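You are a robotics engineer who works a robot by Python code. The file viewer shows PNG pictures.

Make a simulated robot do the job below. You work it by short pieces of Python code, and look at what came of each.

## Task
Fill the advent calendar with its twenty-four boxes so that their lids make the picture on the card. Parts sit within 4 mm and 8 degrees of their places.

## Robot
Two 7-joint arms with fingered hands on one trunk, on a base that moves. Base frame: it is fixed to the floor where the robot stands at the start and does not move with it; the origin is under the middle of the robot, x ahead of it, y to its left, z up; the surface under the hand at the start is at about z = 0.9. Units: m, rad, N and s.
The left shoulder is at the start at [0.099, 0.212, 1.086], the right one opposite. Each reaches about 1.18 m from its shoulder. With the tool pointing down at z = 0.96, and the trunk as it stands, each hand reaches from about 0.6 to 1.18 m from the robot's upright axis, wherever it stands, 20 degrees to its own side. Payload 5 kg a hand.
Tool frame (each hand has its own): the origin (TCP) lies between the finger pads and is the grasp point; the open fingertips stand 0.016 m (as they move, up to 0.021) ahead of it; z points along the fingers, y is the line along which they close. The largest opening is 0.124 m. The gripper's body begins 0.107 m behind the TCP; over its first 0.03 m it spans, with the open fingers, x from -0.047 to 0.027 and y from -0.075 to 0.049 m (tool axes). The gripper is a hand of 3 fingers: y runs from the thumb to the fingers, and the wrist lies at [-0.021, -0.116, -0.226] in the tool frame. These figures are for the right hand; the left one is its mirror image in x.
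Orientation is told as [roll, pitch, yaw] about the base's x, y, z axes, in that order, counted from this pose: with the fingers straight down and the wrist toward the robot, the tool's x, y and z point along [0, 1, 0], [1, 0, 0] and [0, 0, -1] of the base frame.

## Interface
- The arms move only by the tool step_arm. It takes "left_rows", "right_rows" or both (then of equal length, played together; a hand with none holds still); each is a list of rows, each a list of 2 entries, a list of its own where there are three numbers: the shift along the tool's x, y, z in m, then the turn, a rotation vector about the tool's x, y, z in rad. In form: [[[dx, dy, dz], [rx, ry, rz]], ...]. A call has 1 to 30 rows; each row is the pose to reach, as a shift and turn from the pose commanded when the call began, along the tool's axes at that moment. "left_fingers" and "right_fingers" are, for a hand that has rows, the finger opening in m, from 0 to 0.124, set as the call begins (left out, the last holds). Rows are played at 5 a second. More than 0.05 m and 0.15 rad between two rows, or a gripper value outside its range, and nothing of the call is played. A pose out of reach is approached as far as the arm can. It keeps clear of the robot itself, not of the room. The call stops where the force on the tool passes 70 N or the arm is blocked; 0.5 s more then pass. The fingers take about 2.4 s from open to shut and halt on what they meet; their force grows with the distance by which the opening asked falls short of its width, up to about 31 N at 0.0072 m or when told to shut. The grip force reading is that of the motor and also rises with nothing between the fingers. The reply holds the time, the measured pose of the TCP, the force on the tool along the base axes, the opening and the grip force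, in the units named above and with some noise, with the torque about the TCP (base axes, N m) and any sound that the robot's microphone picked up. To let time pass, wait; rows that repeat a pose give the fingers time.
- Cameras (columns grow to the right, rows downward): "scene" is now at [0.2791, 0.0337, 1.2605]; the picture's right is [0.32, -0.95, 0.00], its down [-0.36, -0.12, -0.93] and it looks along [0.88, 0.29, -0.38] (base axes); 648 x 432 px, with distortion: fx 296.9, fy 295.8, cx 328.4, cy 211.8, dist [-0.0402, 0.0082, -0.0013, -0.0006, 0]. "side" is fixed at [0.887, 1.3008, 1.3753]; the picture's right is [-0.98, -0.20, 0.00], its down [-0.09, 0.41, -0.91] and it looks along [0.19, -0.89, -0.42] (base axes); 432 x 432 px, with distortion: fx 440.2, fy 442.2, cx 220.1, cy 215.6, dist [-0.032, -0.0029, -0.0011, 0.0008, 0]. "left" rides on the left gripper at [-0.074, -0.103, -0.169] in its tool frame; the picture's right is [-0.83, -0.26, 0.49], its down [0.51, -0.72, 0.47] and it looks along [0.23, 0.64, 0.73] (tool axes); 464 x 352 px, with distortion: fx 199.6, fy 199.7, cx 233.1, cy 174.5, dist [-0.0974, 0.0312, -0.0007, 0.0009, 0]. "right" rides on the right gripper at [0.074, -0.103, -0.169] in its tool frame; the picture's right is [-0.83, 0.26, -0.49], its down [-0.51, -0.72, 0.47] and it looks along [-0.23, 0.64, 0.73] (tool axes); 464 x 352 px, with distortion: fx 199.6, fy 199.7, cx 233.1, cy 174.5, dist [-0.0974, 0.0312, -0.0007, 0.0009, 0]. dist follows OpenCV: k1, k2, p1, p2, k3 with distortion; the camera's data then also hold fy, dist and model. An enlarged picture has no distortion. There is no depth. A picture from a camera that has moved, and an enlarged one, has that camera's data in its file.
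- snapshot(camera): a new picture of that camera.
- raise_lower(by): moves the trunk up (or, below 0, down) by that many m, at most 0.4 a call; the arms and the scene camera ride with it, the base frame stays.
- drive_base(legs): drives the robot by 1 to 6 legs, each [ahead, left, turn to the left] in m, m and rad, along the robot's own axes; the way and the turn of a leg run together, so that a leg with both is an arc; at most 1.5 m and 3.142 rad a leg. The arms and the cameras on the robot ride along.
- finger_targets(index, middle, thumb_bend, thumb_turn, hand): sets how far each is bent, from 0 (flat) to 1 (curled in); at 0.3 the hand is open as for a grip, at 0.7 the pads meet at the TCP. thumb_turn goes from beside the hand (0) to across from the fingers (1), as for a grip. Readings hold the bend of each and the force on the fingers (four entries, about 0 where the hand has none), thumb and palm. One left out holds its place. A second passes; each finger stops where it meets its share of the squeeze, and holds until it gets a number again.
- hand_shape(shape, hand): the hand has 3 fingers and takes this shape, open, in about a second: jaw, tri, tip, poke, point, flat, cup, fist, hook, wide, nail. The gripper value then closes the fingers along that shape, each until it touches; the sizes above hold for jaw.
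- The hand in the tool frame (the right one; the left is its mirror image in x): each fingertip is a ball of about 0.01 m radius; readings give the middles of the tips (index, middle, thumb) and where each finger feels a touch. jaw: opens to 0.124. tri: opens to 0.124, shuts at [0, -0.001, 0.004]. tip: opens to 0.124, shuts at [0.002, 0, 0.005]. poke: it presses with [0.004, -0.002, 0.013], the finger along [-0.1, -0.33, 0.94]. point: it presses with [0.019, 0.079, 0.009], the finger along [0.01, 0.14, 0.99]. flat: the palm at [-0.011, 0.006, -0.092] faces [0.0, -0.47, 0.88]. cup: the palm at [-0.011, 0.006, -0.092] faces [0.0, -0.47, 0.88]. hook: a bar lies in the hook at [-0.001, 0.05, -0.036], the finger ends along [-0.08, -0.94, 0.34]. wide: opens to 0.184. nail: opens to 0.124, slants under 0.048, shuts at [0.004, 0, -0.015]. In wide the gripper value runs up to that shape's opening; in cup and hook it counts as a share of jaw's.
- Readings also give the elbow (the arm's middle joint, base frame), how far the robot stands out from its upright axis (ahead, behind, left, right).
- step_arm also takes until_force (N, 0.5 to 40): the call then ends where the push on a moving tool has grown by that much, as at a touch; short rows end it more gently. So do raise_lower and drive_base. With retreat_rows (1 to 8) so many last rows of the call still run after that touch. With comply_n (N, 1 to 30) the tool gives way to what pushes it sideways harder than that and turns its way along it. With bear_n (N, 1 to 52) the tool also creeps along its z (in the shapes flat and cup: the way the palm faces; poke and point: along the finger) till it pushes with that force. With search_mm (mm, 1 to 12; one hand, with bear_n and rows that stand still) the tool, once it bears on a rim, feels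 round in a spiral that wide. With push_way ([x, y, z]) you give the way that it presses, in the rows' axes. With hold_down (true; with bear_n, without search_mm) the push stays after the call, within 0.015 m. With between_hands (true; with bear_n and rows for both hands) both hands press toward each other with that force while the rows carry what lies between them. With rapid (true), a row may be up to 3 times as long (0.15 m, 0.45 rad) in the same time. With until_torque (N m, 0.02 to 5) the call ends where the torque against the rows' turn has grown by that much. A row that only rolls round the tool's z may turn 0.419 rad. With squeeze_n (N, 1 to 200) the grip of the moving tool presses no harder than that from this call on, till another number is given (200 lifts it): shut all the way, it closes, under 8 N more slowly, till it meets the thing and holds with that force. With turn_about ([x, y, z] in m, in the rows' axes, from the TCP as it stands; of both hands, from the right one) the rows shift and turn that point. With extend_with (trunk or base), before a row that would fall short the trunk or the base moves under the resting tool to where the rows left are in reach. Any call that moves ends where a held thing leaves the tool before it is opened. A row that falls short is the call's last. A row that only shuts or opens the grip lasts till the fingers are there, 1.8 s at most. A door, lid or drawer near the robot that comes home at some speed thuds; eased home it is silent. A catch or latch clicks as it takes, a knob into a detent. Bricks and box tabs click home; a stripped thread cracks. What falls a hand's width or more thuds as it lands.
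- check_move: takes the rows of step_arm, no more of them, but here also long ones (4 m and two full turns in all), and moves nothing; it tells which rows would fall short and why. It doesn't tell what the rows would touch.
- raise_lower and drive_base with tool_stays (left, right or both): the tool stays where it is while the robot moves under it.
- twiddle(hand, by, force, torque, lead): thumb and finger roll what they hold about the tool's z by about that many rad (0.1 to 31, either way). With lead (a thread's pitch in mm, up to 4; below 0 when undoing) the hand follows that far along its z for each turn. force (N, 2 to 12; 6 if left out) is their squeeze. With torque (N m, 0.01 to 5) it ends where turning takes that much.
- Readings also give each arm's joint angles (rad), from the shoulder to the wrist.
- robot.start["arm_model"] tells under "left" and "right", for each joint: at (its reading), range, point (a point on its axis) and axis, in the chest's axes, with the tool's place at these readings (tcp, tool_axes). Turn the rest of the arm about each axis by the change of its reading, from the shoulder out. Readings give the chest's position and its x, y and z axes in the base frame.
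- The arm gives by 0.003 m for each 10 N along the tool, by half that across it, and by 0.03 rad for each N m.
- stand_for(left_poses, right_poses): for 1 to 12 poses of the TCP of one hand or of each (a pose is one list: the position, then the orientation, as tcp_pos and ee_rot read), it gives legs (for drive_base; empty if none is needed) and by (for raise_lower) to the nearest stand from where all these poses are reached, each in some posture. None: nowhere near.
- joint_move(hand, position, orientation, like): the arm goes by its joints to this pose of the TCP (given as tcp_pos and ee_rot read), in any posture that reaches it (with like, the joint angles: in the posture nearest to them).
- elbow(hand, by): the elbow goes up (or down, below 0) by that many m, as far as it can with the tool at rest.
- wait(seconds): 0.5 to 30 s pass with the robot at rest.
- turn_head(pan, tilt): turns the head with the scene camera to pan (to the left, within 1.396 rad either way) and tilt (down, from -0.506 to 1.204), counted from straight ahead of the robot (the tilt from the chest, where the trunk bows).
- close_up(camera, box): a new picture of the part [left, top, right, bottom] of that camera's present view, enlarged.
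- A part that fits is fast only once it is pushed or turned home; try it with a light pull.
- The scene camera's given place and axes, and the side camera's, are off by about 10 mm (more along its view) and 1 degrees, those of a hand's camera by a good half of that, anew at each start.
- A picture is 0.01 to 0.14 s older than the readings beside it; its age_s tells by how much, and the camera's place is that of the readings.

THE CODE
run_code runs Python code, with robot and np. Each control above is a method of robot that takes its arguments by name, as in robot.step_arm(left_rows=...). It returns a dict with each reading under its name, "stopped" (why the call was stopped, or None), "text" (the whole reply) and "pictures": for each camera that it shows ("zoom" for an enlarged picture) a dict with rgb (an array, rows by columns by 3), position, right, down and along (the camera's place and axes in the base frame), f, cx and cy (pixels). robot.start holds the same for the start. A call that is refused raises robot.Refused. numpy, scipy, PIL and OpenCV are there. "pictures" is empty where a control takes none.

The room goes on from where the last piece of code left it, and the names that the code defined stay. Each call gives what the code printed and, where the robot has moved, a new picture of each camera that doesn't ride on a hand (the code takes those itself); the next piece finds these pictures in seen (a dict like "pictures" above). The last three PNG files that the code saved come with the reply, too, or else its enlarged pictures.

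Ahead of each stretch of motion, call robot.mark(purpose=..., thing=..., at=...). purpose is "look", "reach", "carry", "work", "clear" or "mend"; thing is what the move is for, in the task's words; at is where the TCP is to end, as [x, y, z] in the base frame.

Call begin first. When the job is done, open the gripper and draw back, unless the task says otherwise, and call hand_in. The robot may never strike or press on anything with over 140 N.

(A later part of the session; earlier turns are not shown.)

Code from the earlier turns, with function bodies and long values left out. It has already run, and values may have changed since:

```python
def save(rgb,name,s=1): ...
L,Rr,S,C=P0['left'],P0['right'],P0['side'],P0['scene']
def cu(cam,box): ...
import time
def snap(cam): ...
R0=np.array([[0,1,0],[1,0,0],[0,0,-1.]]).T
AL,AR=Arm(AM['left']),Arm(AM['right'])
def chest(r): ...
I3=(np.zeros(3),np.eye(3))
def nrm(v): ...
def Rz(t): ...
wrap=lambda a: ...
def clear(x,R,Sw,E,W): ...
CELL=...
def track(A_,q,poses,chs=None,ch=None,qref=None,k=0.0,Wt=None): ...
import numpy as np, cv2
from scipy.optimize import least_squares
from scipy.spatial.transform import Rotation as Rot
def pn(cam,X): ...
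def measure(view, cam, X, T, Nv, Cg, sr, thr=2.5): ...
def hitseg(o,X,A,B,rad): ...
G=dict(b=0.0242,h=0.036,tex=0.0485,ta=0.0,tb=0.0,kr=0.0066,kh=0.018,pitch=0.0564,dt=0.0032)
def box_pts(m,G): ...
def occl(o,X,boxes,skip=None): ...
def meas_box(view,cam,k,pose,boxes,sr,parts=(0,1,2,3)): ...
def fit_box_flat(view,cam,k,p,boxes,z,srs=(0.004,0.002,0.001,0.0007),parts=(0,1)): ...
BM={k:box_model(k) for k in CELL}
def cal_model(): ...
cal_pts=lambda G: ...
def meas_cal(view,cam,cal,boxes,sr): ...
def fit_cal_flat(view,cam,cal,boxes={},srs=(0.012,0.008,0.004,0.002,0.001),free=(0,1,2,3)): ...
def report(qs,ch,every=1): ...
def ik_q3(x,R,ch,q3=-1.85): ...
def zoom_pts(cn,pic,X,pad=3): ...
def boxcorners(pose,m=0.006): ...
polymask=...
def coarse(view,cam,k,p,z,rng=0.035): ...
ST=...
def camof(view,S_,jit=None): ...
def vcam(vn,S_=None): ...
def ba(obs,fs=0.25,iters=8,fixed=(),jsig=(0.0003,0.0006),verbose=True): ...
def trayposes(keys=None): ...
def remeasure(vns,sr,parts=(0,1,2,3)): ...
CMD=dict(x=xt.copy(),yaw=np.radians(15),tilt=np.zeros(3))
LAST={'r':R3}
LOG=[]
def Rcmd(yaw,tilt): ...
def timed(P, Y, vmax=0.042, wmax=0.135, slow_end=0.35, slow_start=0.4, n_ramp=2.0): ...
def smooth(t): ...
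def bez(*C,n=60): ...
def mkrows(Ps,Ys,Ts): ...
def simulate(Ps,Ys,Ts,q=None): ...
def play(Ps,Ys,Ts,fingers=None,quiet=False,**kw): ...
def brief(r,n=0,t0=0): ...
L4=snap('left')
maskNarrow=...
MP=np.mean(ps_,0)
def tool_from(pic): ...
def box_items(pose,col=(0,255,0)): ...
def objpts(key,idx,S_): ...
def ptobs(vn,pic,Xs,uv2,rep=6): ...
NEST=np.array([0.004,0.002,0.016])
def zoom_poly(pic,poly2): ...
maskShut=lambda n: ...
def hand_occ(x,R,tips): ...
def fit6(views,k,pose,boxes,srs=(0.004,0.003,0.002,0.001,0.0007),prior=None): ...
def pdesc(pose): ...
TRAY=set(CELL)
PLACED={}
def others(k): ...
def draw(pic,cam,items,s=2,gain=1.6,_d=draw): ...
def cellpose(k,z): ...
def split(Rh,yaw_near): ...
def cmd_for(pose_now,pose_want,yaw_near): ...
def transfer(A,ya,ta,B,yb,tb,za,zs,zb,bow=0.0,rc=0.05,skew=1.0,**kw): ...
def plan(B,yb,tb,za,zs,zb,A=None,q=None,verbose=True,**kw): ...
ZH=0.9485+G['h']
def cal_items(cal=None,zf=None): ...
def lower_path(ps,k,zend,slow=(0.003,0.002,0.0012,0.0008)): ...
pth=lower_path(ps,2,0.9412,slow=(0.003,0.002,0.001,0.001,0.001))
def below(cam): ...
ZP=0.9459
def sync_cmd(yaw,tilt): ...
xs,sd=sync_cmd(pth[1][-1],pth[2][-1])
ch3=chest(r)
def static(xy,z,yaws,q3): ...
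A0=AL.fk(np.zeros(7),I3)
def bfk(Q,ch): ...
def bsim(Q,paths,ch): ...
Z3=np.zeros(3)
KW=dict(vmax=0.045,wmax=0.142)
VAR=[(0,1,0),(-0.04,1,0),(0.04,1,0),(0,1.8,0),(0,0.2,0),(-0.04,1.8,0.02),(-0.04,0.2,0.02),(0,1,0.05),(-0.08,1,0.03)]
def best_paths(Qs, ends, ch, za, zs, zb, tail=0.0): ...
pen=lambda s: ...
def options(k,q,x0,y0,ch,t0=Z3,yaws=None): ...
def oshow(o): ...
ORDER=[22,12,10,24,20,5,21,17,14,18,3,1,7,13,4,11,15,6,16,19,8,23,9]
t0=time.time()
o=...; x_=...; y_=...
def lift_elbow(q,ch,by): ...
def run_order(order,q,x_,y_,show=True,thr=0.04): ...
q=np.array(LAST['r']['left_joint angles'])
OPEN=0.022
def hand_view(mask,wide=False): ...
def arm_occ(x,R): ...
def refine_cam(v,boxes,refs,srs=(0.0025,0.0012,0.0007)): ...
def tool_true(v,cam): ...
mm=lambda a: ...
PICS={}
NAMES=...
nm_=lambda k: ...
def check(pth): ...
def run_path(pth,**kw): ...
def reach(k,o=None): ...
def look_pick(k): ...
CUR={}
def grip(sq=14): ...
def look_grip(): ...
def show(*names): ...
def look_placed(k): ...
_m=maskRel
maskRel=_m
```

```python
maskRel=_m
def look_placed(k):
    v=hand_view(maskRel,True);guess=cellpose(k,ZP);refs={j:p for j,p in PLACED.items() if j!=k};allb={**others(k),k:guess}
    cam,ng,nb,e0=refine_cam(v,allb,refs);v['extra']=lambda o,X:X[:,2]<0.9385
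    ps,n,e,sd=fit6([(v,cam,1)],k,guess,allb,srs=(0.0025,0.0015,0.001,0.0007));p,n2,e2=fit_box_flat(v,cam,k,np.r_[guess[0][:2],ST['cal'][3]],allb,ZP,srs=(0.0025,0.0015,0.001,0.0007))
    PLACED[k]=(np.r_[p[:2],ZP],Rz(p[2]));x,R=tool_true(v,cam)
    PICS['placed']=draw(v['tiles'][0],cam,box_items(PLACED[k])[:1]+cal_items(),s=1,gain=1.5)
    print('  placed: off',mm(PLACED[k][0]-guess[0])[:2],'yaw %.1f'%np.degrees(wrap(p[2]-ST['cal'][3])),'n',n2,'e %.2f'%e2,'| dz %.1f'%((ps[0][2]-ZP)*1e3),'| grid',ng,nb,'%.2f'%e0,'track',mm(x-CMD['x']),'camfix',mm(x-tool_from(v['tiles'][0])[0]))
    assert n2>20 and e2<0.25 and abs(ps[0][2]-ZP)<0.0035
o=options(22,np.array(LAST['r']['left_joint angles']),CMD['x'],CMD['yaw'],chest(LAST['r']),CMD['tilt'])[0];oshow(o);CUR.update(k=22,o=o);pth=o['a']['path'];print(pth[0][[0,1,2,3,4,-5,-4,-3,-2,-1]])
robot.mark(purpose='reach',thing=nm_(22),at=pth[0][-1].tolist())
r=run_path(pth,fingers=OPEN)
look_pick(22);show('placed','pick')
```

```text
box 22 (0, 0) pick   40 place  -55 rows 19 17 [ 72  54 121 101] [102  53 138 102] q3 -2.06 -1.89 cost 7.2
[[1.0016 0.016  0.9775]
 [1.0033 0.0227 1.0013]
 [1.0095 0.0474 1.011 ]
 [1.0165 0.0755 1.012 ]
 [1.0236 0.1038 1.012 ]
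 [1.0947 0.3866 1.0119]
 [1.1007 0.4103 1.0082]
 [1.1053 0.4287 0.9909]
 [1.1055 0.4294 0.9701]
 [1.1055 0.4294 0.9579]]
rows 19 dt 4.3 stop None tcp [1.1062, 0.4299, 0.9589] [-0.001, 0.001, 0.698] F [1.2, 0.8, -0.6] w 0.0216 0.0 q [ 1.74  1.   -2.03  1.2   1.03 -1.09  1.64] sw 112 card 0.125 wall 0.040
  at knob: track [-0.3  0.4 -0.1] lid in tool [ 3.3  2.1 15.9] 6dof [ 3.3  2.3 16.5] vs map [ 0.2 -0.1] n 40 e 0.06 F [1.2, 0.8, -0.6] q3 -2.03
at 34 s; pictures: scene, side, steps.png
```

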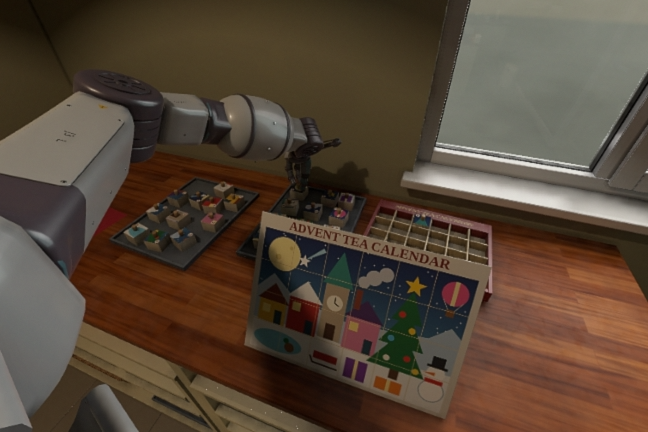

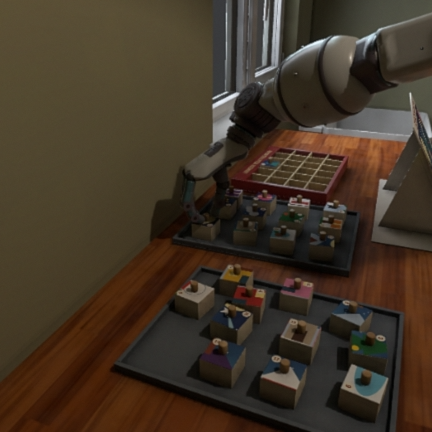

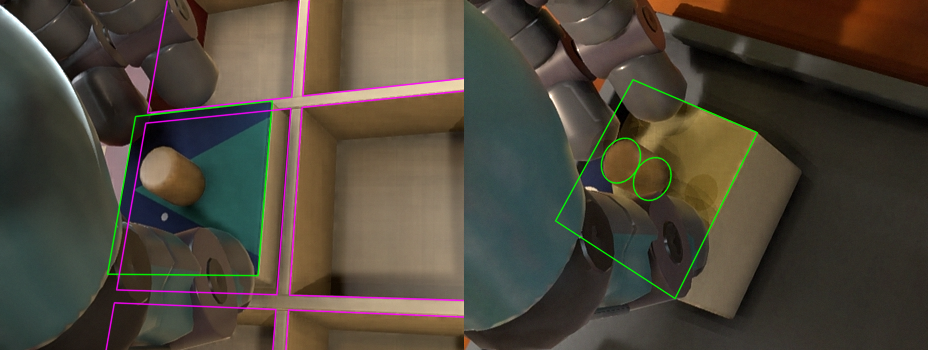

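```python
def carry():
    k=CUR['k'];r=LAST['r'];v=snap('left');x,R=tool_from(v)
    # in-hand pose applied to the commanded pose, so that tracking error is not carried over
    Rc_=Rcmd(CMD['yaw'],CMD['tilt']);ps=(CMD['x']+Rc_@CUR['inhand'][0],Rc_@CUR['inhand'][1])
    B,yb,tb=cmd_for(ps,cellpose(k,ZH),CUR['o']['yq'])
    o=best_paths([np.array(r['left_joint angles'])],[(CMD['x'],CMD['yaw'],CMD['tilt'],B,yb,tb)],chest(r),1.002,1.04,1.0,tail=0.038)[0]
    print('  carry: yaw %.0f'%np.degrees(yb),'rows',len(o['path'][0]),o['var'],(o['O']*1e3).round(),end=' ');assert o['O'][0]>0.03 and o['O'].min()>0.022,'tight'
    robot.mark(purpose='carry',thing=nm_(k),at=B.tolist());TRAY.discard(k)
    r=run_path(o['path'],quiet=True);assert r['stopped'] is None
    print('q3 %.2f (sim %.2f)'%(r['left_joint angles'][2],o['q'][2]));look_hover()
def look_hover():
    k=CUR['k'];r=LAST['r'];v=hand_view(maskShut,True);x,R=tool_from(v['tiles'][0]);pb=(x+R@CUR['inhand'][0],R@CUR['inhand'][1])
    cam,ng,nb,e0=refine_cam(v,{**others(k),k:pb},PLACED);x,R=tool_true(v,cam);pb=(x+R@CUR['inhand'][0],R@CUR['inhand'][1])
    ps,n,e,sd=fit6([(v,cam,1)],k,pb,others(k),srs=(0.003,0.002,0.001,0.0007))
    zs=zoom_pts('side',S,boxcorners(pb,0.03));vs=dict(cam='side',tiles=[zs],extra=arm_occ(x,R));cs=vcam('S')
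    p2,n2,e2,sd2=fit6([(vs,cs,1)],k,ps,others(k),srs=(0.002,0.001,0.0007));want=cellpose(k,ZH);txt='side -'
    if p2 is not None and n2>30:
        txt='side %s n %d'%(mm(p2[0]-ps[0])[[0,2]],n2)
        p3=fit6([(v,cam,1),(vs,cs,0.4)],k,ps,others(k),srs=(0.0015,0.001,0.0007))[0];txt+=' joint %s'%mm(p3[0]-ps[0])
        if np.linalg.norm(p3[0]-ps[0])<0.002: ps=(0.5*(ps[0]+p3[0]),ps[1])
    CUR['pose']=ps;dr=np.degrees(Rot.from_matrix(ps[1]@want[1].T).as_rotvec())
    PICS['hover']=draw(v['tiles'][0],cam,box_items(ps)[:2]+cal_items(),s=1,gain=1.5);PICS['side']=draw(zs,cs,box_items(ps)[:2],s=1,gain=1.5)
    print('  hover: off',mm(ps[0]-want[0]),dr.round(1),'slip',mm(ps[0]-pb[0]),'n',n,'e %.2f'%e,'| grid',ng,nb,'%.2f'%e0,'track',mm(x-CMD['x']),'camfix',mm(x-tool_from(v['tiles'][0])[0]),'|',txt)
    CUR['htrack']=x-CMD['x']
    assert n>35 and ng+nb>40 and e0<0.3 and abs(ps[0]-want[0]).max()<0.005 and abs(dr).max()<6 and min(r['left_finger forces'][i] for i in (0,1,4))>1
def lower():
    k=CUR['k'];pth=lower_path(CUR['pose'],k,ZP-0.0002,slow=(0.003,0.0015))
    robot.mark(purpose='carry',thing=nm_(k),at=pth[0][-1].tolist());check(pth)
    r=play(*pth,until_force=4,quiet=True)
    if r['stopped']:
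        xs,_=sync_cmd(pth[1][-1],pth[2][-1]);CMD.update(x=np.r_[pth[0][-1][:2],xs[2]],yaw=float(pth[1][-1]),tilt=pth[2][-1].copy())
    x,R=tool_from(snap('left'));short=x[2]-(pth[0][-1][2]+CUR['htrack'][2]);print('  lowered: short by %.1f'%(short*1e3),'F',r['left_ft_force'],r['left_finger forces'],[l for l in r['text'].split('\n') if 'sound' in l or 'hear' in l])
    assert short<0.003,'not down'
def release():
    k=CUR['k'];robot.mark(purpose='clear',thing=nm_(k),at=CMD['x'].tolist())
    r=play([CMD['x']],[CMD['yaw']],[CMD['tilt']],fingers=OPEN,quiet=True);assert r['stopped'] is None and max(r['left_finger forces'])<1.5,r['text']
    look_placed(k)
def look_grip():
    k=CUR['k'];r=LAST['r'];v=hand_view(maskShut);cam=camof(v,ST);x,R=tool_from(v['tiles'][0]);c0=x+R@np.array([0.0036,0.0012,0.016]);c0[2]=ST['zl'][0]+0.0005;best=None
    for dy in (3,-4,10):
        o=fit6([(v,cam,1)],k,(c0,Rz(np.radians(dy))@CUR['pose'][1]),others(k),srs=(0.003,0.002,0.001,0.0007))
        if best is None or o[1]>best[1]: best=o
    ps,n,e,sd=best;dy=np.degrees(Rot.from_matrix(ps[1]@CUR['pose'][1].T).as_rotvec());CUR.update(inhand=(R.T@(ps[0]-x),R.T@ps[1]))
    PICS['grip']=draw(v['tiles'][0],cam,box_items(ps)[:2],s=1,gain=2)
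    print('  gripped: f',r['left_finger forces'],'lid in tool',mm(CUR['inhand'][0]),'turned',dy.round(1),'n',n,'e %.2f'%e,'track',mm(x-CMD['x']))
    f=r['left_finger forces'];assert n>30 and min(f[0],f[1],f[4])>2 and abs(dy[:2]).max()<6 and CUR['inhand'][0][2]<0.019
try:
    grip();carry()
finally: show(*[n for n in ('grip','hover','side') if n in PICS])
```

```text
gripped: f [0.1, 0.8, 0.0, 0.0, 1.5, 0.0] lid in tool [ 3.8  3.2 15.8] turned [0.5 0.3 0.1] n 47 e 0.05 track [-0.  -0.6  0. ]
Traceback (most recent call last):
  File "code42", line 49, in <module>
    grip();carry()
    ~~~~^^
  File "code40", line 57, in grip
    look_grip()
    ~~~~~~~~~^^
  File "code42", line 47, in look_grip
    f=r['left_finger forces'];assert n>30 and min(f[0],f[1],f[4])>2 and abs(dy[:2]).max()<6 and CUR['inhand'][0][2]<0.019
                                     ^^^^^^^^^^^^^^^^^^^^^^^^^^^^^^^^^^^^^^^^^^^^^^^^^^^^^^^^^^^^^^^^^^^^^^^^^^^^^^^^^^^^
AssertionError
at 35 s; pictures: scene, side, steps.png
```

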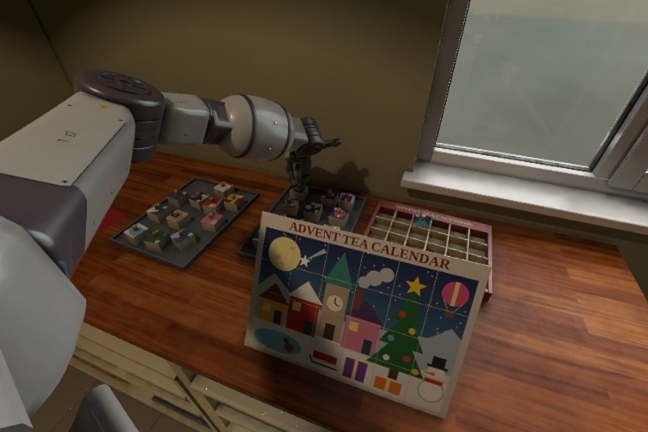

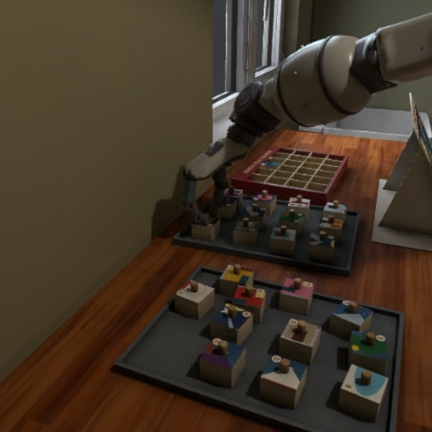

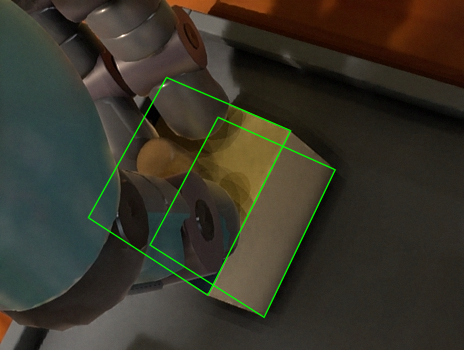

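```python
r=LAST['r'];print(r['clock'],r['left_grip_width'],r['left_grasp_force'],r['left_fingertips'],r['left_bend'],LOG[-1][1],LOG[-2][1][-1])
r=robot.wait(seconds=0.5);LAST['r']=r;print(r['clock'],r['left_grip_width'],r['left_grasp_force'],r['left_fingertips'],r['left_bend'],r.get('left_touch'))
try: look_grip()
finally: show('grip')
```

```text
35.2 0.0068 0.1 [[-0.0089, 0.0131, 0.0054], [0.0149, 0.0137, 0.0052], [-0.0005, -0.016, 0.0042]] [0.67, 0.67, 0.68, 1.0] [array([1.1055, 0.4294, 0.9579])] [1.1055 0.4294 0.9579]
35.7 0.0008 13.8 [[-0.0079, 0.0077, 0.0052], [0.0165, 0.0135, 0.0049], [0.0002, -0.011, 0.0041]] [0.7, 0.67, 0.7, 1.0] [[-0.0011, 0.0051, 0.0055], [0.0098, 0.0091, 0.0042], [-0.0011, -0.0075, 0.0099]]
  gripped: f [3.0, 3.1, 0.0, 0.0, 7.0, 0.0] lid in tool [ 4.3  5.  18.7] turned [0.2 0.4 0.7] n 41 e 0.03 track [-0.5 -0.2 -0.4]
at 36 s; pictures: scene, side, steps.png
```

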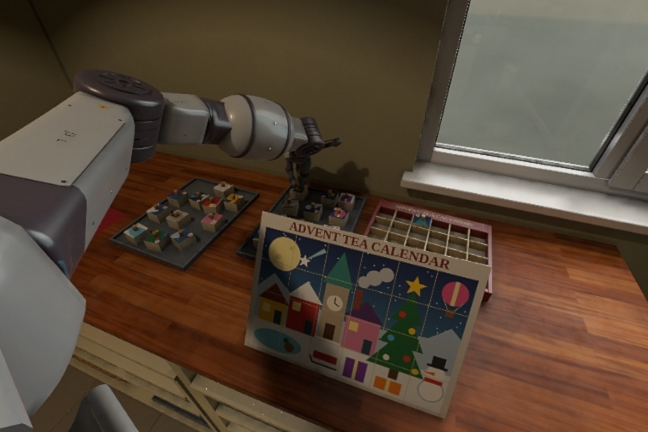

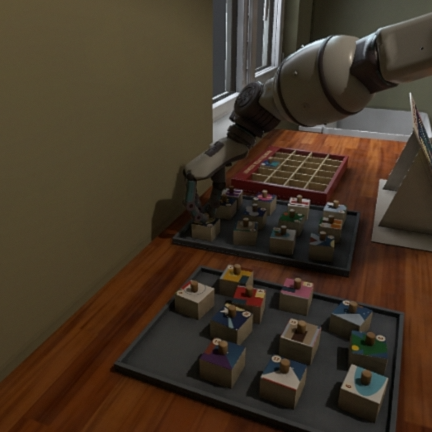

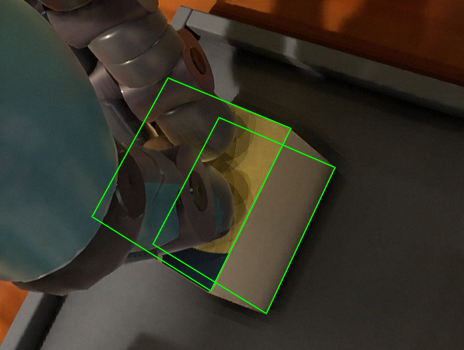

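```python
print(r['left_ft_force'],r.get('left_mean force'),r['left_finger forces'])
v=hand_view(maskShut);cam=camof(v,ST);x,R=tool_from(v['tiles'][0]);p0=CUR['pose']
zs=zoom_pts('side',S,boxcorners(p0,0.02)+[0,0,0.012]);vs=dict(cam='side',tiles=[zs],extra=arm_occ(x,R));cs=vcam('S')
zc=zoom_pts('scene',seen['scene'],boxcorners(p0,0.02)+[0,0,0.012])
ps,n,e,sd=fit6([(v,cam,1),(vs,cs,0.5)],22,p0,others(22),srs=(0.003,0.002,0.001,0.0007));print(pdesc(p0),pdesc(ps),n,e,sd,mm(R.T@(ps[0]-x)))
i,um,nn=meas_box(v,cam,22,ps,others(22),0.001);pts=cam[0]+np.c_[um,np.ones(len(um))]@cam[1]*0.2
save(draw(v['tiles'][0],cam,box_items(ps)[:2]+[('pts',pts,(255,0,0))],gain=2.5),'l4.png');save(draw(zs,cs,box_items(ps)[:1],gain=2.5),'s4.png');save(np.clip(zc['rgb']*2.5,0,255),'c4.png',1.5)
```

```text
[-0.5, -0.7, 1.7] [0.01, -0.43, 2.29] [3.0, 3.1, 0.0, 0.0, 7.0, 0.0]
c [1.1047 0.4336 0.9419] tilt 0.0 0.0 yaw 79.8 c [1.1052 0.4344 0.9413] tilt 0.1 -0.6 yaw 80.6 115 0.1088714597834391 [0.1254 0.0854 0.1231 0.2569 0.3206 0.232 ] [ 3.8  3.6 16.2]
at 36 s; pictures: l4.png, s4.png, c4.png
```

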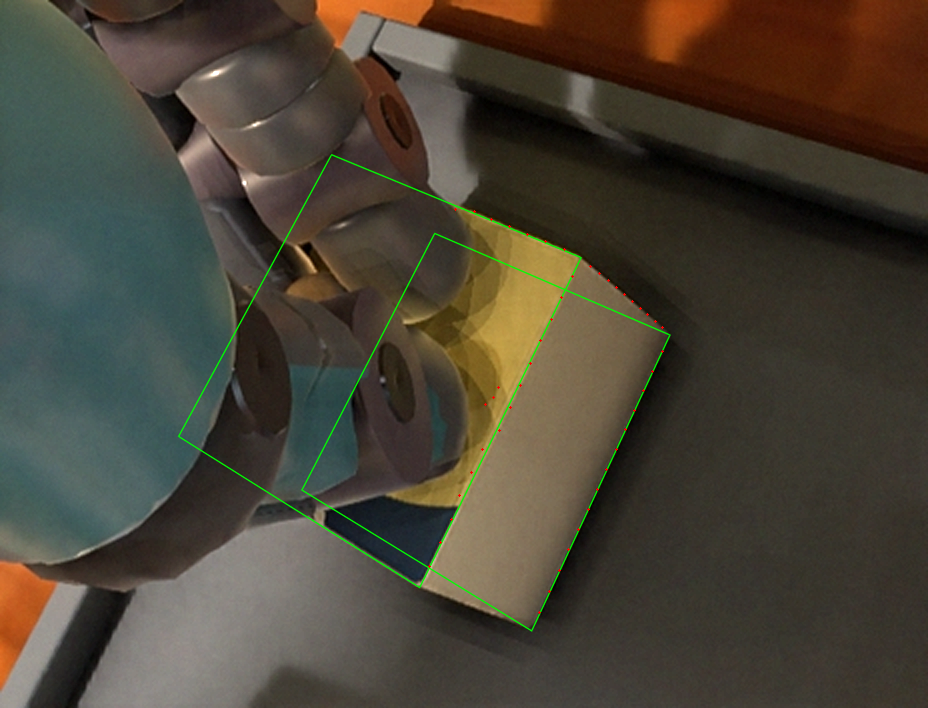

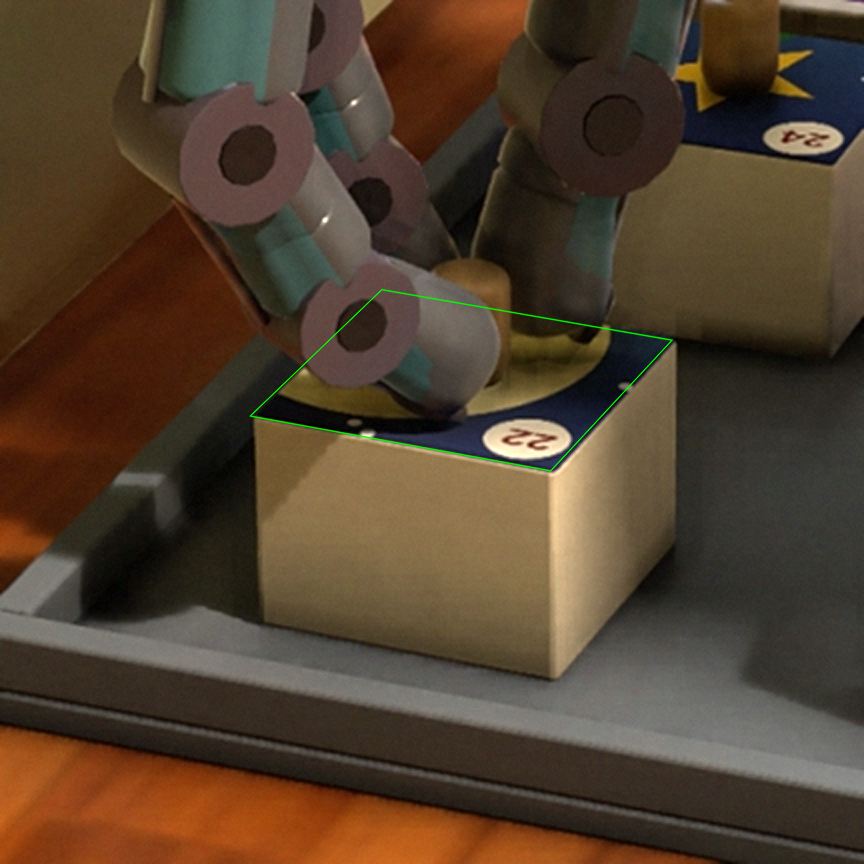

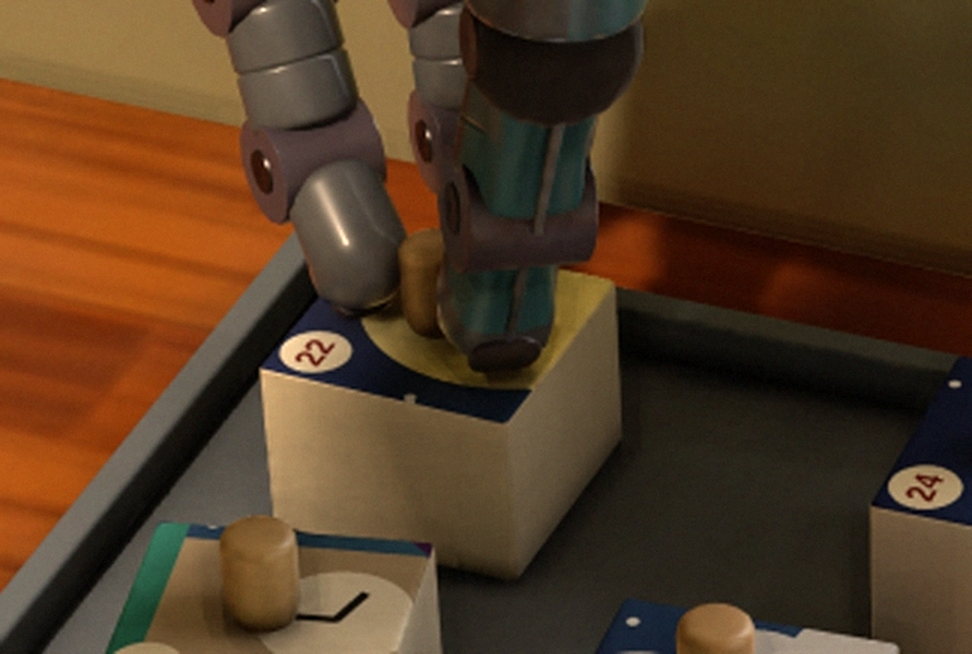

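```python
NEST=np.array([0.004,0.002,0.0168])
def meas_box(view,cam,k,pose,boxes,sr,parts=(0,1,2,3)):
    m=BM[k];c,R=pose;X=box_pts(m,G)@R.T+c;d=nrm(cam[0]-X)
    f1=((m[5]@R.T)*d).sum(1);f2=((m[6]@R.T)*d).sum(1)
    vis=((f1>0.12)|(f2>0.12))&np.isin(m[0],parts)&~occl(cam[0],X,{**boxes,k:pose},k)&(((X-cam[0])@cam[1][2])>0.02)
    vis&=~(((f2>0.01)&(f2<0.06))|((f1>0.01)&(f1<0.06)))|(m[0]==1)
    if view.get('mask') is not None: vis&=~view['mask'](pn(cam,X))
    if view.get('extra') is not None: vis&=~view['extra'](cam[0],X)
    i=np.nonzero(vis)[0]
    if len(i)<3: return i[:0],np.zeros((0,2)),np.zeros((0,2))
    ok,um,n=measure(view,cam,X[i],m[2][i]@R.T,m[3][i]@R.T,m[4][i],sr);return i[ok],um[ok],n[ok]
def fit6(views,k,pose,boxes,srs=(0.004,0.003,0.002,0.001,0.0007),zp=None):
    c,R=pose[0].copy(),pose[1].copy();c0,R0_=c.copy(),R.copy()
    for sr in srs:
        ms=[]
        for v,cam,wt in views:
            i,um,n=meas_box(v,cam,k,(c,R),boxes,sr)
            if len(i): ms.append((cam,box_pts(BM[k],G)[i],um,n,np.linalg.norm(cam[0]-c)*1e3*wt))
        if not ms: return None,0,9,None
        def res(p):
            Rn=Rot.from_rotvec(p[3:]).as_matrix()@R
            rr=[((pn(cam,Xl@Rn.T+c+p[:3])-um)*n).sum(1)*D for cam,Xl,um,n,D in ms]
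            dr=Rot.from_matrix(Rn@R0_.T).as_rotvec();pw=sr/0.001*0.15
            pz=np.zeros(100) if zp is None else np.full(100,(c[2]+p[2]-zp[0])*1e3*zp[1]/10)
            return np.concatenate(rr+[(c+p[:3]-c0)/0.002*pw,dr[:2]/0.05*pw,pz])
        s=least_squares(res,np.zeros(6),loss='cauchy',f_scale=max(0.15,sr*200),x_scale=[1e-3]*3+[.03]*3)
        c=c+s.x[:3];R=Rot.from_rotvec(s.x[3:]).as_matrix()@R
    f=s.fun[:-105];sd=np.sqrt(np.diag(np.linalg.inv(s.jac.T@s.jac+1e-6*np.eye(6))))*0.15*2
    return (c,R),int((abs(f)<0.25).sum()),float(np.median(abs(f))),sd*[1e3,1e3,1e3,57.3,57.3,57.3]
def look_grip():
    k=CUR['k'];r=LAST['r'];v=hand_view(maskShut);cam=camof(v,ST);x,R=tool_from(v['tiles'][0]);c0=x+R@np.array([0.0037,0.0022,0.016]);c0[2]=ST['zl'][0]+0.0003;best=None
    for dy in (2,-5,9):
        o=fit6([(v,cam,1)],k,(c0,Rz(np.radians(dy))@CUR['pose'][1]),others(k),srs=(0.003,0.002,0.001,0.0007),zp=(c0[2],1.0))
        if best is None or o[1]>best[1]: best=o
    ps,n,e,sd=best;dy=np.degrees(Rot.from_matrix(ps[1]@CUR['pose'][1].T).as_rotvec());CUR.update(inhand=(R.T@(ps[0]-x),R.T@ps[1]))
    PICS['grip']=draw(v['tiles'][0],cam,box_items(ps)[:2],s=1,gain=2)
    print('  gripped: f',r['left_finger forces'],'lid in tool',mm(CUR['inhand'][0]),'turned',dy.round(1),'n',n,'e %.2f'%e,'Fz',r['left_ft_force'][2],'t',r['clock'])
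    f=r['left_finger forces'];assert n>30 and min(f[0],f[1],f[4])>2 and abs(dy[:2]).max()<6 and CUR['inhand'][0][2]<0.0195
def grip(sq=14):
    k=CUR['k'];d=CUR['rel']-NEST;d=np.where(abs(d)>np.array([0.0012,0.0015,0.0008]),d,0);x1=CMD['x']+Rcmd(CMD['yaw'],CMD['tilt'])@d
    robot.mark(purpose='reach',thing=nm_(k),at=x1.tolist())
    r=play([x1]*4,[CMD['yaw']]*4,[CMD['tilt']]*4,fingers=0.0,squeeze_n=sq,quiet=True);assert r['stopped'] is None
    look_grip()
def look_hover():
    k=CUR['k'];r=LAST['r'];v=hand_view(maskShut,True);x,R=tool_from(v['tiles'][0]);pb=(x+R@CUR['inhand'][0],R@CUR['inhand'][1])
    cam,ng,nb,e0=refine_cam(v,{**others(k),k:pb},PLACED);x,R=tool_true(v,cam);pb=(x+R@CUR['inhand'][0],R@CUR['inhand'][1])
    ps,n,e,sd=fit6([(v,cam,1)],k,pb,others(k),srs=(0.003,0.002,0.001,0.0007),zp=(pb[0][2]-0.0003,0.6))
    zs=zoom_pts('side',S,boxcorners(pb,0.03));vs=dict(cam='side',tiles=[zs],extra=arm_occ(x,R));cs=vcam('S')
    p2,n2,e2,sd2=fit6([(vs,cs,1)],k,ps,others(k),srs=(0.002,0.001,0.0007));want=cellpose(k,ZH);txt='side -'
    if p2 is not None and n2>30:
        p3=fit6([(v,cam,1),(vs,cs,0.4)],k,ps,others(k),srs=(0.0015,0.001,0.0007),zp=(pb[0][2]-0.0003,0.6))[0];txt='side n %d joint %s'%(n2,mm(p3[0]-ps[0]))
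        if np.linalg.norm(p3[0]-ps[0])<0.002: ps=(0.5*(ps[0]+p3[0]),ps[1])
    CUR['pose']=ps;dr=np.degrees(Rot.from_matrix(ps[1]@want[1].T).as_rotvec())
    PICS['hover']=draw(v['tiles'][0],cam,box_items(ps)[:2]+cal_items(),s=1,gain=1.5);PICS['side']=draw(zs,cs,box_items(ps)[:2],s=1,gain=1.5)
    print('  hover: off',mm(ps[0]-want[0]),dr.round(1),'slip',mm(ps[0]-pb[0]),'n',n,'e %.2f'%e,'| grid',ng,nb,'%.2f'%e0,'track',mm(x-CMD['x']),'camfix',mm(x-tool_from(v['tiles'][0])[0]),'|',txt)
    CUR['htrack']=tool_from(v['tiles'][0])[0]-CMD['x']
    assert n>33 and ng+nb>40 and e0<0.3 and abs(ps[0]-want[0]).max()<0.005 and abs(dr).max()<6 and min(r['left_finger forces'][i] for i in (0,1,4))>1
try:
    look_grip();carry()
finally: show(*[n for n in ('grip','hover','side') if n in PICS])
print(LAST['r']['left_finger forces'],LAST['r']['left_fingertips'],LAST['r'].get('left_touch'))
```

```text
gripped: f [3.0, 3.1, 0.0, 0.0, 7.0, 0.0] lid in tool [ 3.5  3.4 15.5] turned [0.6 0.2 0.7] n 50 e 0.06 Fz 1.7 t 35.7
  carry: yaw -52 rows 16 (0, 1, 0) [ 99.  54. 136. 107.] q3 -1.87 (sim -1.89)
  hover: off [ 1.5  1.7 -1.2] [ 5.5  0.6 13. ] slip [ 1.3  3.8 -0.2] n 36 e 0.05 | grid 321 94 0.10 track [ 0.2 -2.1 -1. ] camfix [ 0.   0.3 -0.7] | side n 77 joint [-0.1 -0.3  0.3]
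Traceback (most recent call last):
  File "code45", line 60, in <module>
    look_grip();carry()
                ~~~~~^^
  File "code42", line 11, in carry
    print('q3 %.2f (sim %.2f)'%(r['left_joint angles'][2],o['q'][2]));look_hover()
                                                                      ~~~~~~~~~~^^
  File "code45", line 58, in look_hover
    assert n>33 and ng+nb>40 and e0<0.3 and abs(ps[0]-want[0]).max()<0.005 and abs(dr).max()<6 and min(r['left_finger forces'][i] for i in (0,1,4))>1
           ^^^^^^^^^^^^^^^^^^^^^^^^^^^^^^^^^^^^^^^^^^^^^^^^^^^^^^^^^^^^^^^^^^^^^^^^^^^^^^^^^^^^^^^^^^^^^^^^^^^^^^^^^^^^^^^^^^^^^^^^^^^^^^^^^^^^^^^^^^
AssertionError
at 39 s; pictures: scene, side, steps.png
```

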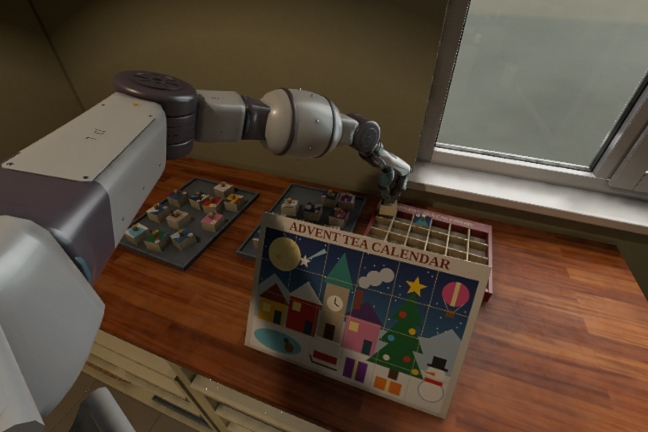

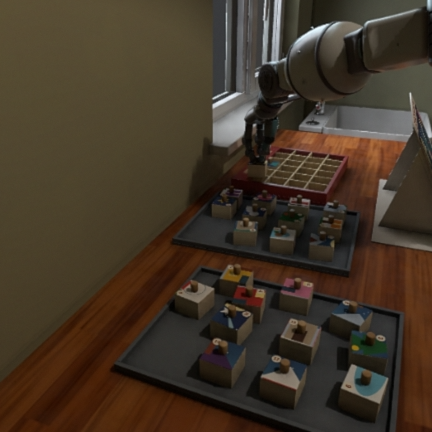

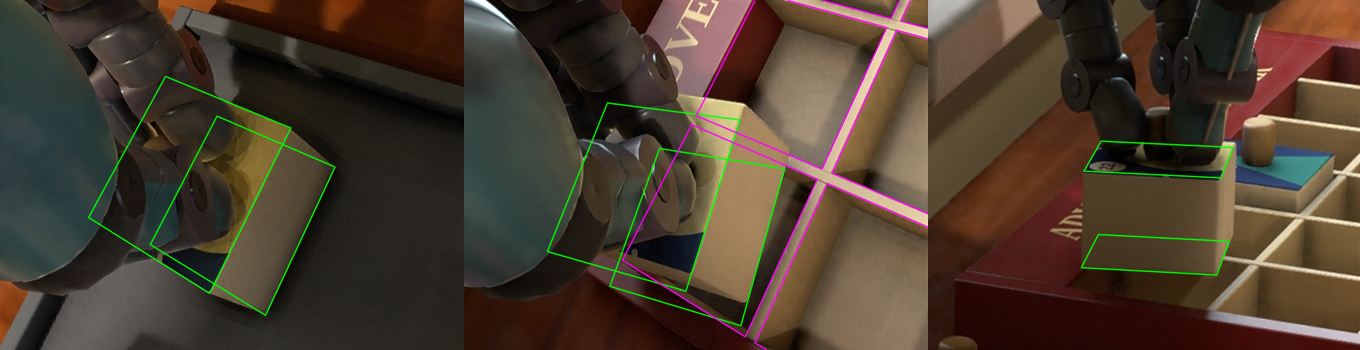

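```python
r=LAST['r'];print(r['left_finger forces'],r['left_fingertips'],r.get('left_touch'),r['left_grasp_force'],r['left_bend'],r['left_grip_width'])
k=22;v=hand_view(maskShut,True);x,R=tool_from(v['tiles'][0]);pb=(x+R@CUR['inhand'][0],R@CUR['inhand'][1])
cam,ng,nb,e0=refine_cam(v,{**others(k),k:pb},PLACED);x,R=tool_true(v,cam)
zs=zoom_pts('side',S,boxcorners(pb,0.03));vs=dict(cam='side',tiles=[zs],extra=arm_occ(x,R));res=[]
for dy in (0,8,16):
  for d in ([0,0,0],[0,-.004,0],[0,.004,0],[.004,0,0],[-.004,0,0]):
    o=fit6([(v,cam,1),(vs,cs,0.5)],k,(pb[0]+R@np.array(d),Rz(np.radians(dy))@pb[1]),others(k),srs=(0.004,0.003,0.002,0.001,0.0007));res.append(o)
res.sort(key=lambda o:-o[1])
for o in res[:4]: print(pdesc(o[0]),o[1],round(o[2],2),mm(R.T@(o[0][0]-x)))
ps=res[0][0];print(pdesc(cellpose(22,ZH)))
zc=zoom_pts('scene',seen['scene'],boxcorners(pb,0.02)+[0,0,0.012])
save(draw(v['tiles'][0],cam,box_items(ps)[:2],gain=1.5),'l4.png');save(draw(zs,cs,box_items(ps)[:2],gain=2.0),'s4.png');save(draw(zc,camof(dict(cam='scene',tiles=[zc]),ST),box_items(ps)[:1],gain=2.0),'c4.png')
```

```text
[0.0, 5.5, 0.1, 0.0, 9.2, 0.0] [[-0.0077, 0.0037, 0.0036], [0.0161, 0.0124, 0.0049], [-0.0016, -0.0089, 0.0037]] [None, [0.0101, 0.0088, 0.0056], [-0.0014, -0.0011, 0.0032]] 6.1 [0.71, 0.68, 0.71, 1.0] 0.0002
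c [1.0312 0.1212 0.9817] tilt 1.4 -2.1 yaw -0.9 140 0.1 [ 3.7  5.7 16.5]
c [1.0312 0.1212 0.9817] tilt 1.4 -2.1 yaw -0.9 140 0.1 [ 3.7  5.7 16.5]
c [1.0312 0.1212 0.9817] tilt 1.4 -2.1 yaw -0.9 139 0.09 [ 3.7  5.7 16.5]
c [1.0312 0.1212 0.9817] tilt 1.4 -2.1 yaw -0.9 139 0.09 [ 3.7  5.7 16.5]
c [1.0293 0.1249 0.9839] tilt 0.0 0.0 yaw -11.9
at 39 s; pictures: l4.png, s4.png, c4.png
```

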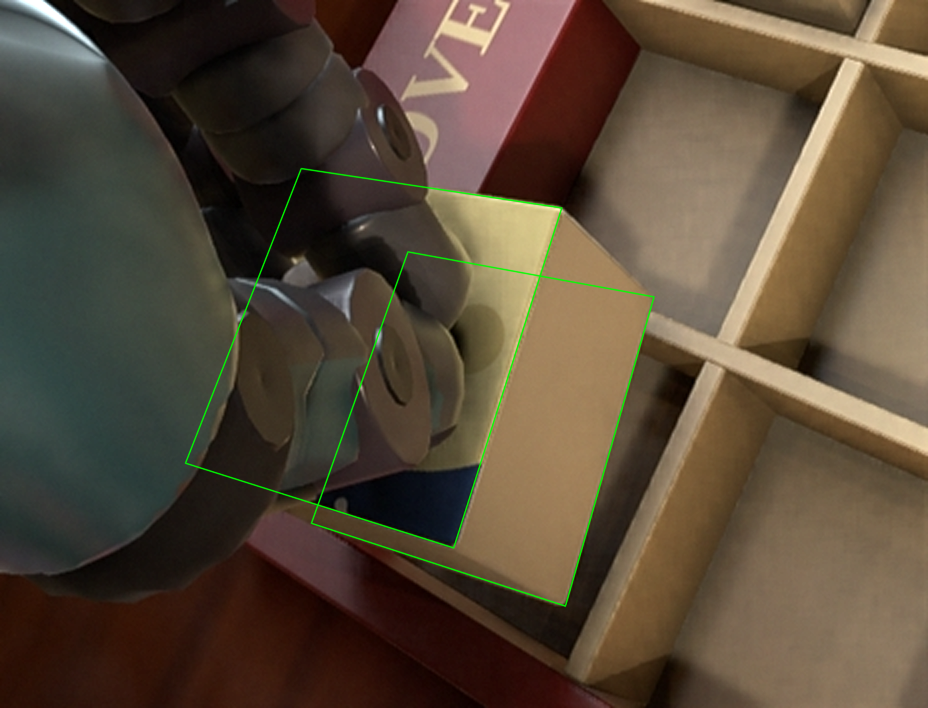

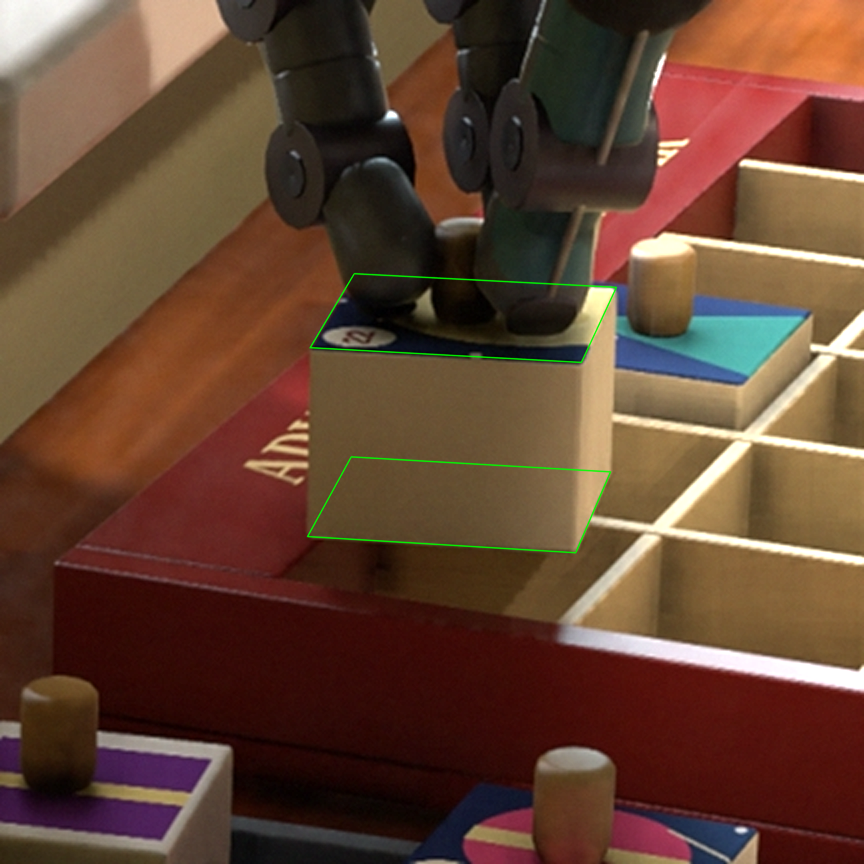

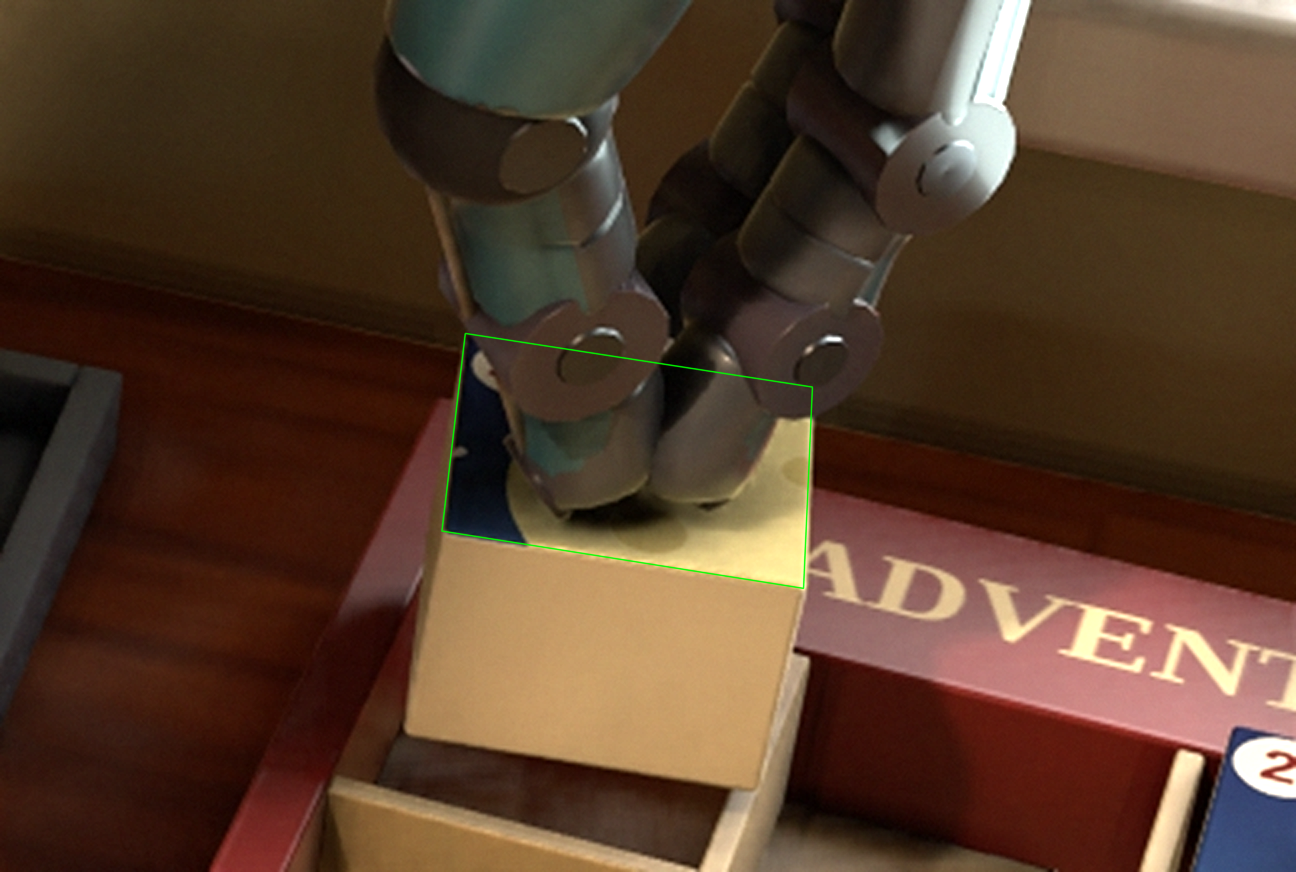

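```python
def look_hover(strict=True):
    k=CUR['k'];r=LAST['r'];v=hand_view(maskShut,True);x,R=tool_from(v['tiles'][0]);pb=(x+R@CUR['inhand'][0],R@CUR['inhand'][1])
    cam,ng,nb,e0=refine_cam(v,{**others(k),k:pb},PLACED);x,R=tool_true(v,cam);pb=(x+R@CUR['inhand'][0],R@CUR['inhand'][1])
    zs=zoom_pts('side',S,boxcorners(pb,0.03));vs=dict(cam='side',tiles=[zs],extra=arm_occ(x,R));cs=vcam('S');zp=(pb[0][2]-0.0003,0.5);res=[]
    for dy,d in ((0,[0,0,0]),(7,[0,.003,0]),(-7,[0,-.003,0]),(0,[.003,0,0]),(0,[-.003,0,0])):
        res.append(fit6([(v,cam,1),(vs,cs,0.3)],k,(pb[0]+R@np.array(d),Rz(np.radians(dy))@pb[1]),others(k),srs=(0.003,0.002,0.001,0.0007),zp=zp))
    pj,nj,ej,_=max(res,key=lambda o:o[1])
    ps,n,e,sd=fit6([(v,cam,1)],k,pj,others(k),srs=(0.001,0.0007),zp=(0.5*(pj[0][2]+zp[0]),0.8));want=cellpose(k,ZH)
    CUR['pose']=ps;dr=np.degrees(Rot.from_matrix(ps[1]@want[1].T).as_rotvec());slip=ps[0]-pb[0];sr_=np.degrees(Rot.from_matrix(ps[1]@pb[1].T).as_rotvec());CUR['inhand']=(R.T@(ps[0]-x),R.T@ps[1])
    PICS['hover']=draw(v['tiles'][0],cam,box_items(ps)[:2]+cal_items(),s=1,gain=1.5);PICS['side']=draw(zs,cs,box_items(ps)[:2],s=1,gain=1.5)
    print('  hover: off',mm(ps[0]-want[0]),dr.round(1),'slip',mm(slip),sr_.round(1),'n',n,nj,'e %.2f'%e,'joint',mm(pj[0]-ps[0]),'| grid',ng,nb,'%.2f'%e0,'track',mm(x-CMD['x']),'camfix',mm(x-tool_from(v['tiles'][0])[0]),'f',r['left_finger forces'])
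    CUR['htrack']=tool_from(v['tiles'][0])[0]-CMD['x'];CUR['err']=(ps[0]-want[0],dr)
    assert n>33 and ng+nb>40 and e0<0.3 and r['left_finger forces'][4]>1
    if strict: assert abs(ps[0]-want[0]).max()<0.004 and abs(dr).max()<4,'off'
def square_up():
    k=CUR['k'];x1,y1,t1_=cmd_for(CUR['pose'],cellpose(k,ZH-0.003),CMD['yaw']);n=max(2,int(np.ceil(abs(y1-CMD['yaw'])/0.07)));f=np.arange(1,n+1)/n
    pth=(CMD['x']+(x1-CMD['x'])*f[:,None],CMD['yaw']+(y1-CMD['yaw'])*f,CMD['tilt']+(t1_-CMD['tilt'])*f[:,None])
    robot.mark(purpose='carry',thing=nm_(k),at=x1.tolist());r=run_path(pth,quiet=True);assert r['stopped'] is None
CUR['pose']=ps;CUR['inhand']=(R.T@(ps[0]-x),R.T@ps[1])
try:
    square_up();look_hover(False)
finally: show('hover','side')
```

```text
hover: off [ 0.7  1.6 -2.6] [-0.3  1.2 -1. ] slip [-0.5 -0.5 -0.3] [-0.3  1.1 -1.3] n 41 163 e 0.08 joint [-0.  -0.  -0.1] | grid 327 95 0.10 track [ 1.1 -0.1 -0.3] camfix [0.1 1.1 0.8] f [0.1, 4.2, 0.1, 0.0, 6.4, 0.0]
at 41 s; pictures: scene, side, steps.png
```

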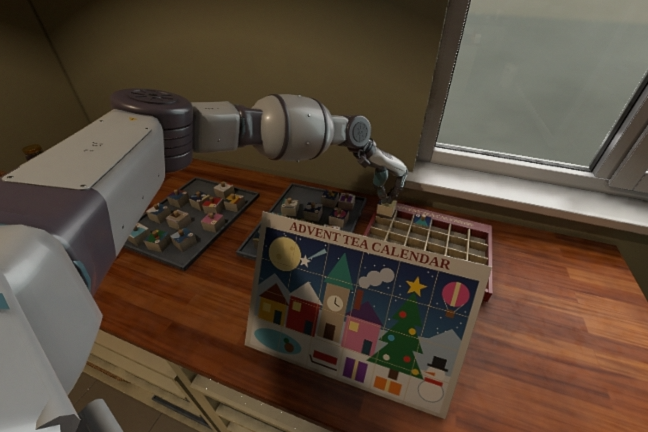

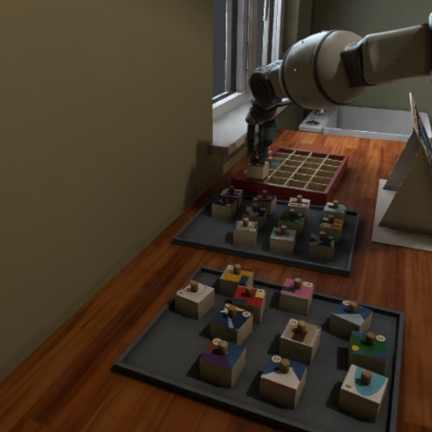

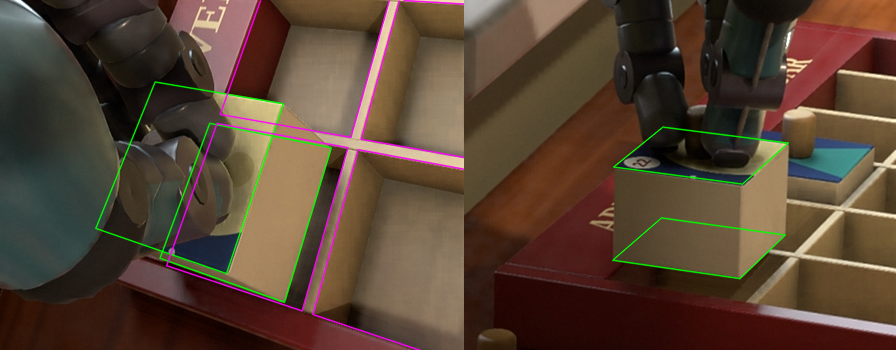

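```python
def lower(bias=(0,0)):
    k=CUR['k'];ps=(CUR['pose'][0]+np.r_[bias,0],CUR['pose'][1]);pth=lower_path(ps,k,ZP-0.0002,slow=(0.003,0.0015))
    robot.mark(purpose='carry',thing=nm_(k),at=pth[0][-1].tolist());check(pth)
    r=play(*pth,until_force=4,quiet=True)
    if r['stopped']:
        xs,_=sync_cmd(pth[1][-1],pth[2][-1]);CMD.update(x=np.r_[pth[0][-1][:2],xs[2]],yaw=float(pth[1][-1]),tilt=pth[2][-1].copy())
    x,R=tool_from(snap('left'));short=0.5*(x[2]+r['left_tcp_pos'][2])-pth[0][-1][2];print('  lowered: short by %.1f'%(short*1e3),'F',r['left_ft_force'],r['left_finger forces'],[l for l in r['text'].split('\n') if 'sound' in l or 'hear' in l])
    assert short<0.003,'not down'
def release():
    k=CUR['k'];robot.mark(purpose='clear',thing=nm_(k),at=CMD['x'].tolist())
    r=play([CMD['x']],[CMD['yaw']],[CMD['tilt']],fingers=OPEN,quiet=True);print('  released: w',r['left_grip_width'],r['left_finger forces'],'t',r['clock']);assert r['stopped'] is None and max(r['left_finger forces'])<1.5
    look_placed(k)
try:
    lower(bias=(-0.0002,-0.0005));release()
finally:
    PICS['now']=np.clip(cu('left',[195,175,285,265])['rgb']*1.5,0,255).astype(np.uint8);show('now','placed')
```

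```text
lowered: short by -0.6 F [0.8, -0.6, -1.1] [0.1, 4.5, 0.0, 0.1, 6.3, 0.0] []
  released: w 0.025 [0.0, 0.0, 0.0, 0.1, 0.0, 0.0] t 44.1
  placed: off [ 0.3 -1. ] yaw 0.8 n 21 e 0.07 | dz 1.2 | grid 266 92 0.11 track [-0.4 -0.3  0.9] camfix [2.1 0.5 1.7]
at 44 s; pictures: scene, side, steps.png
```

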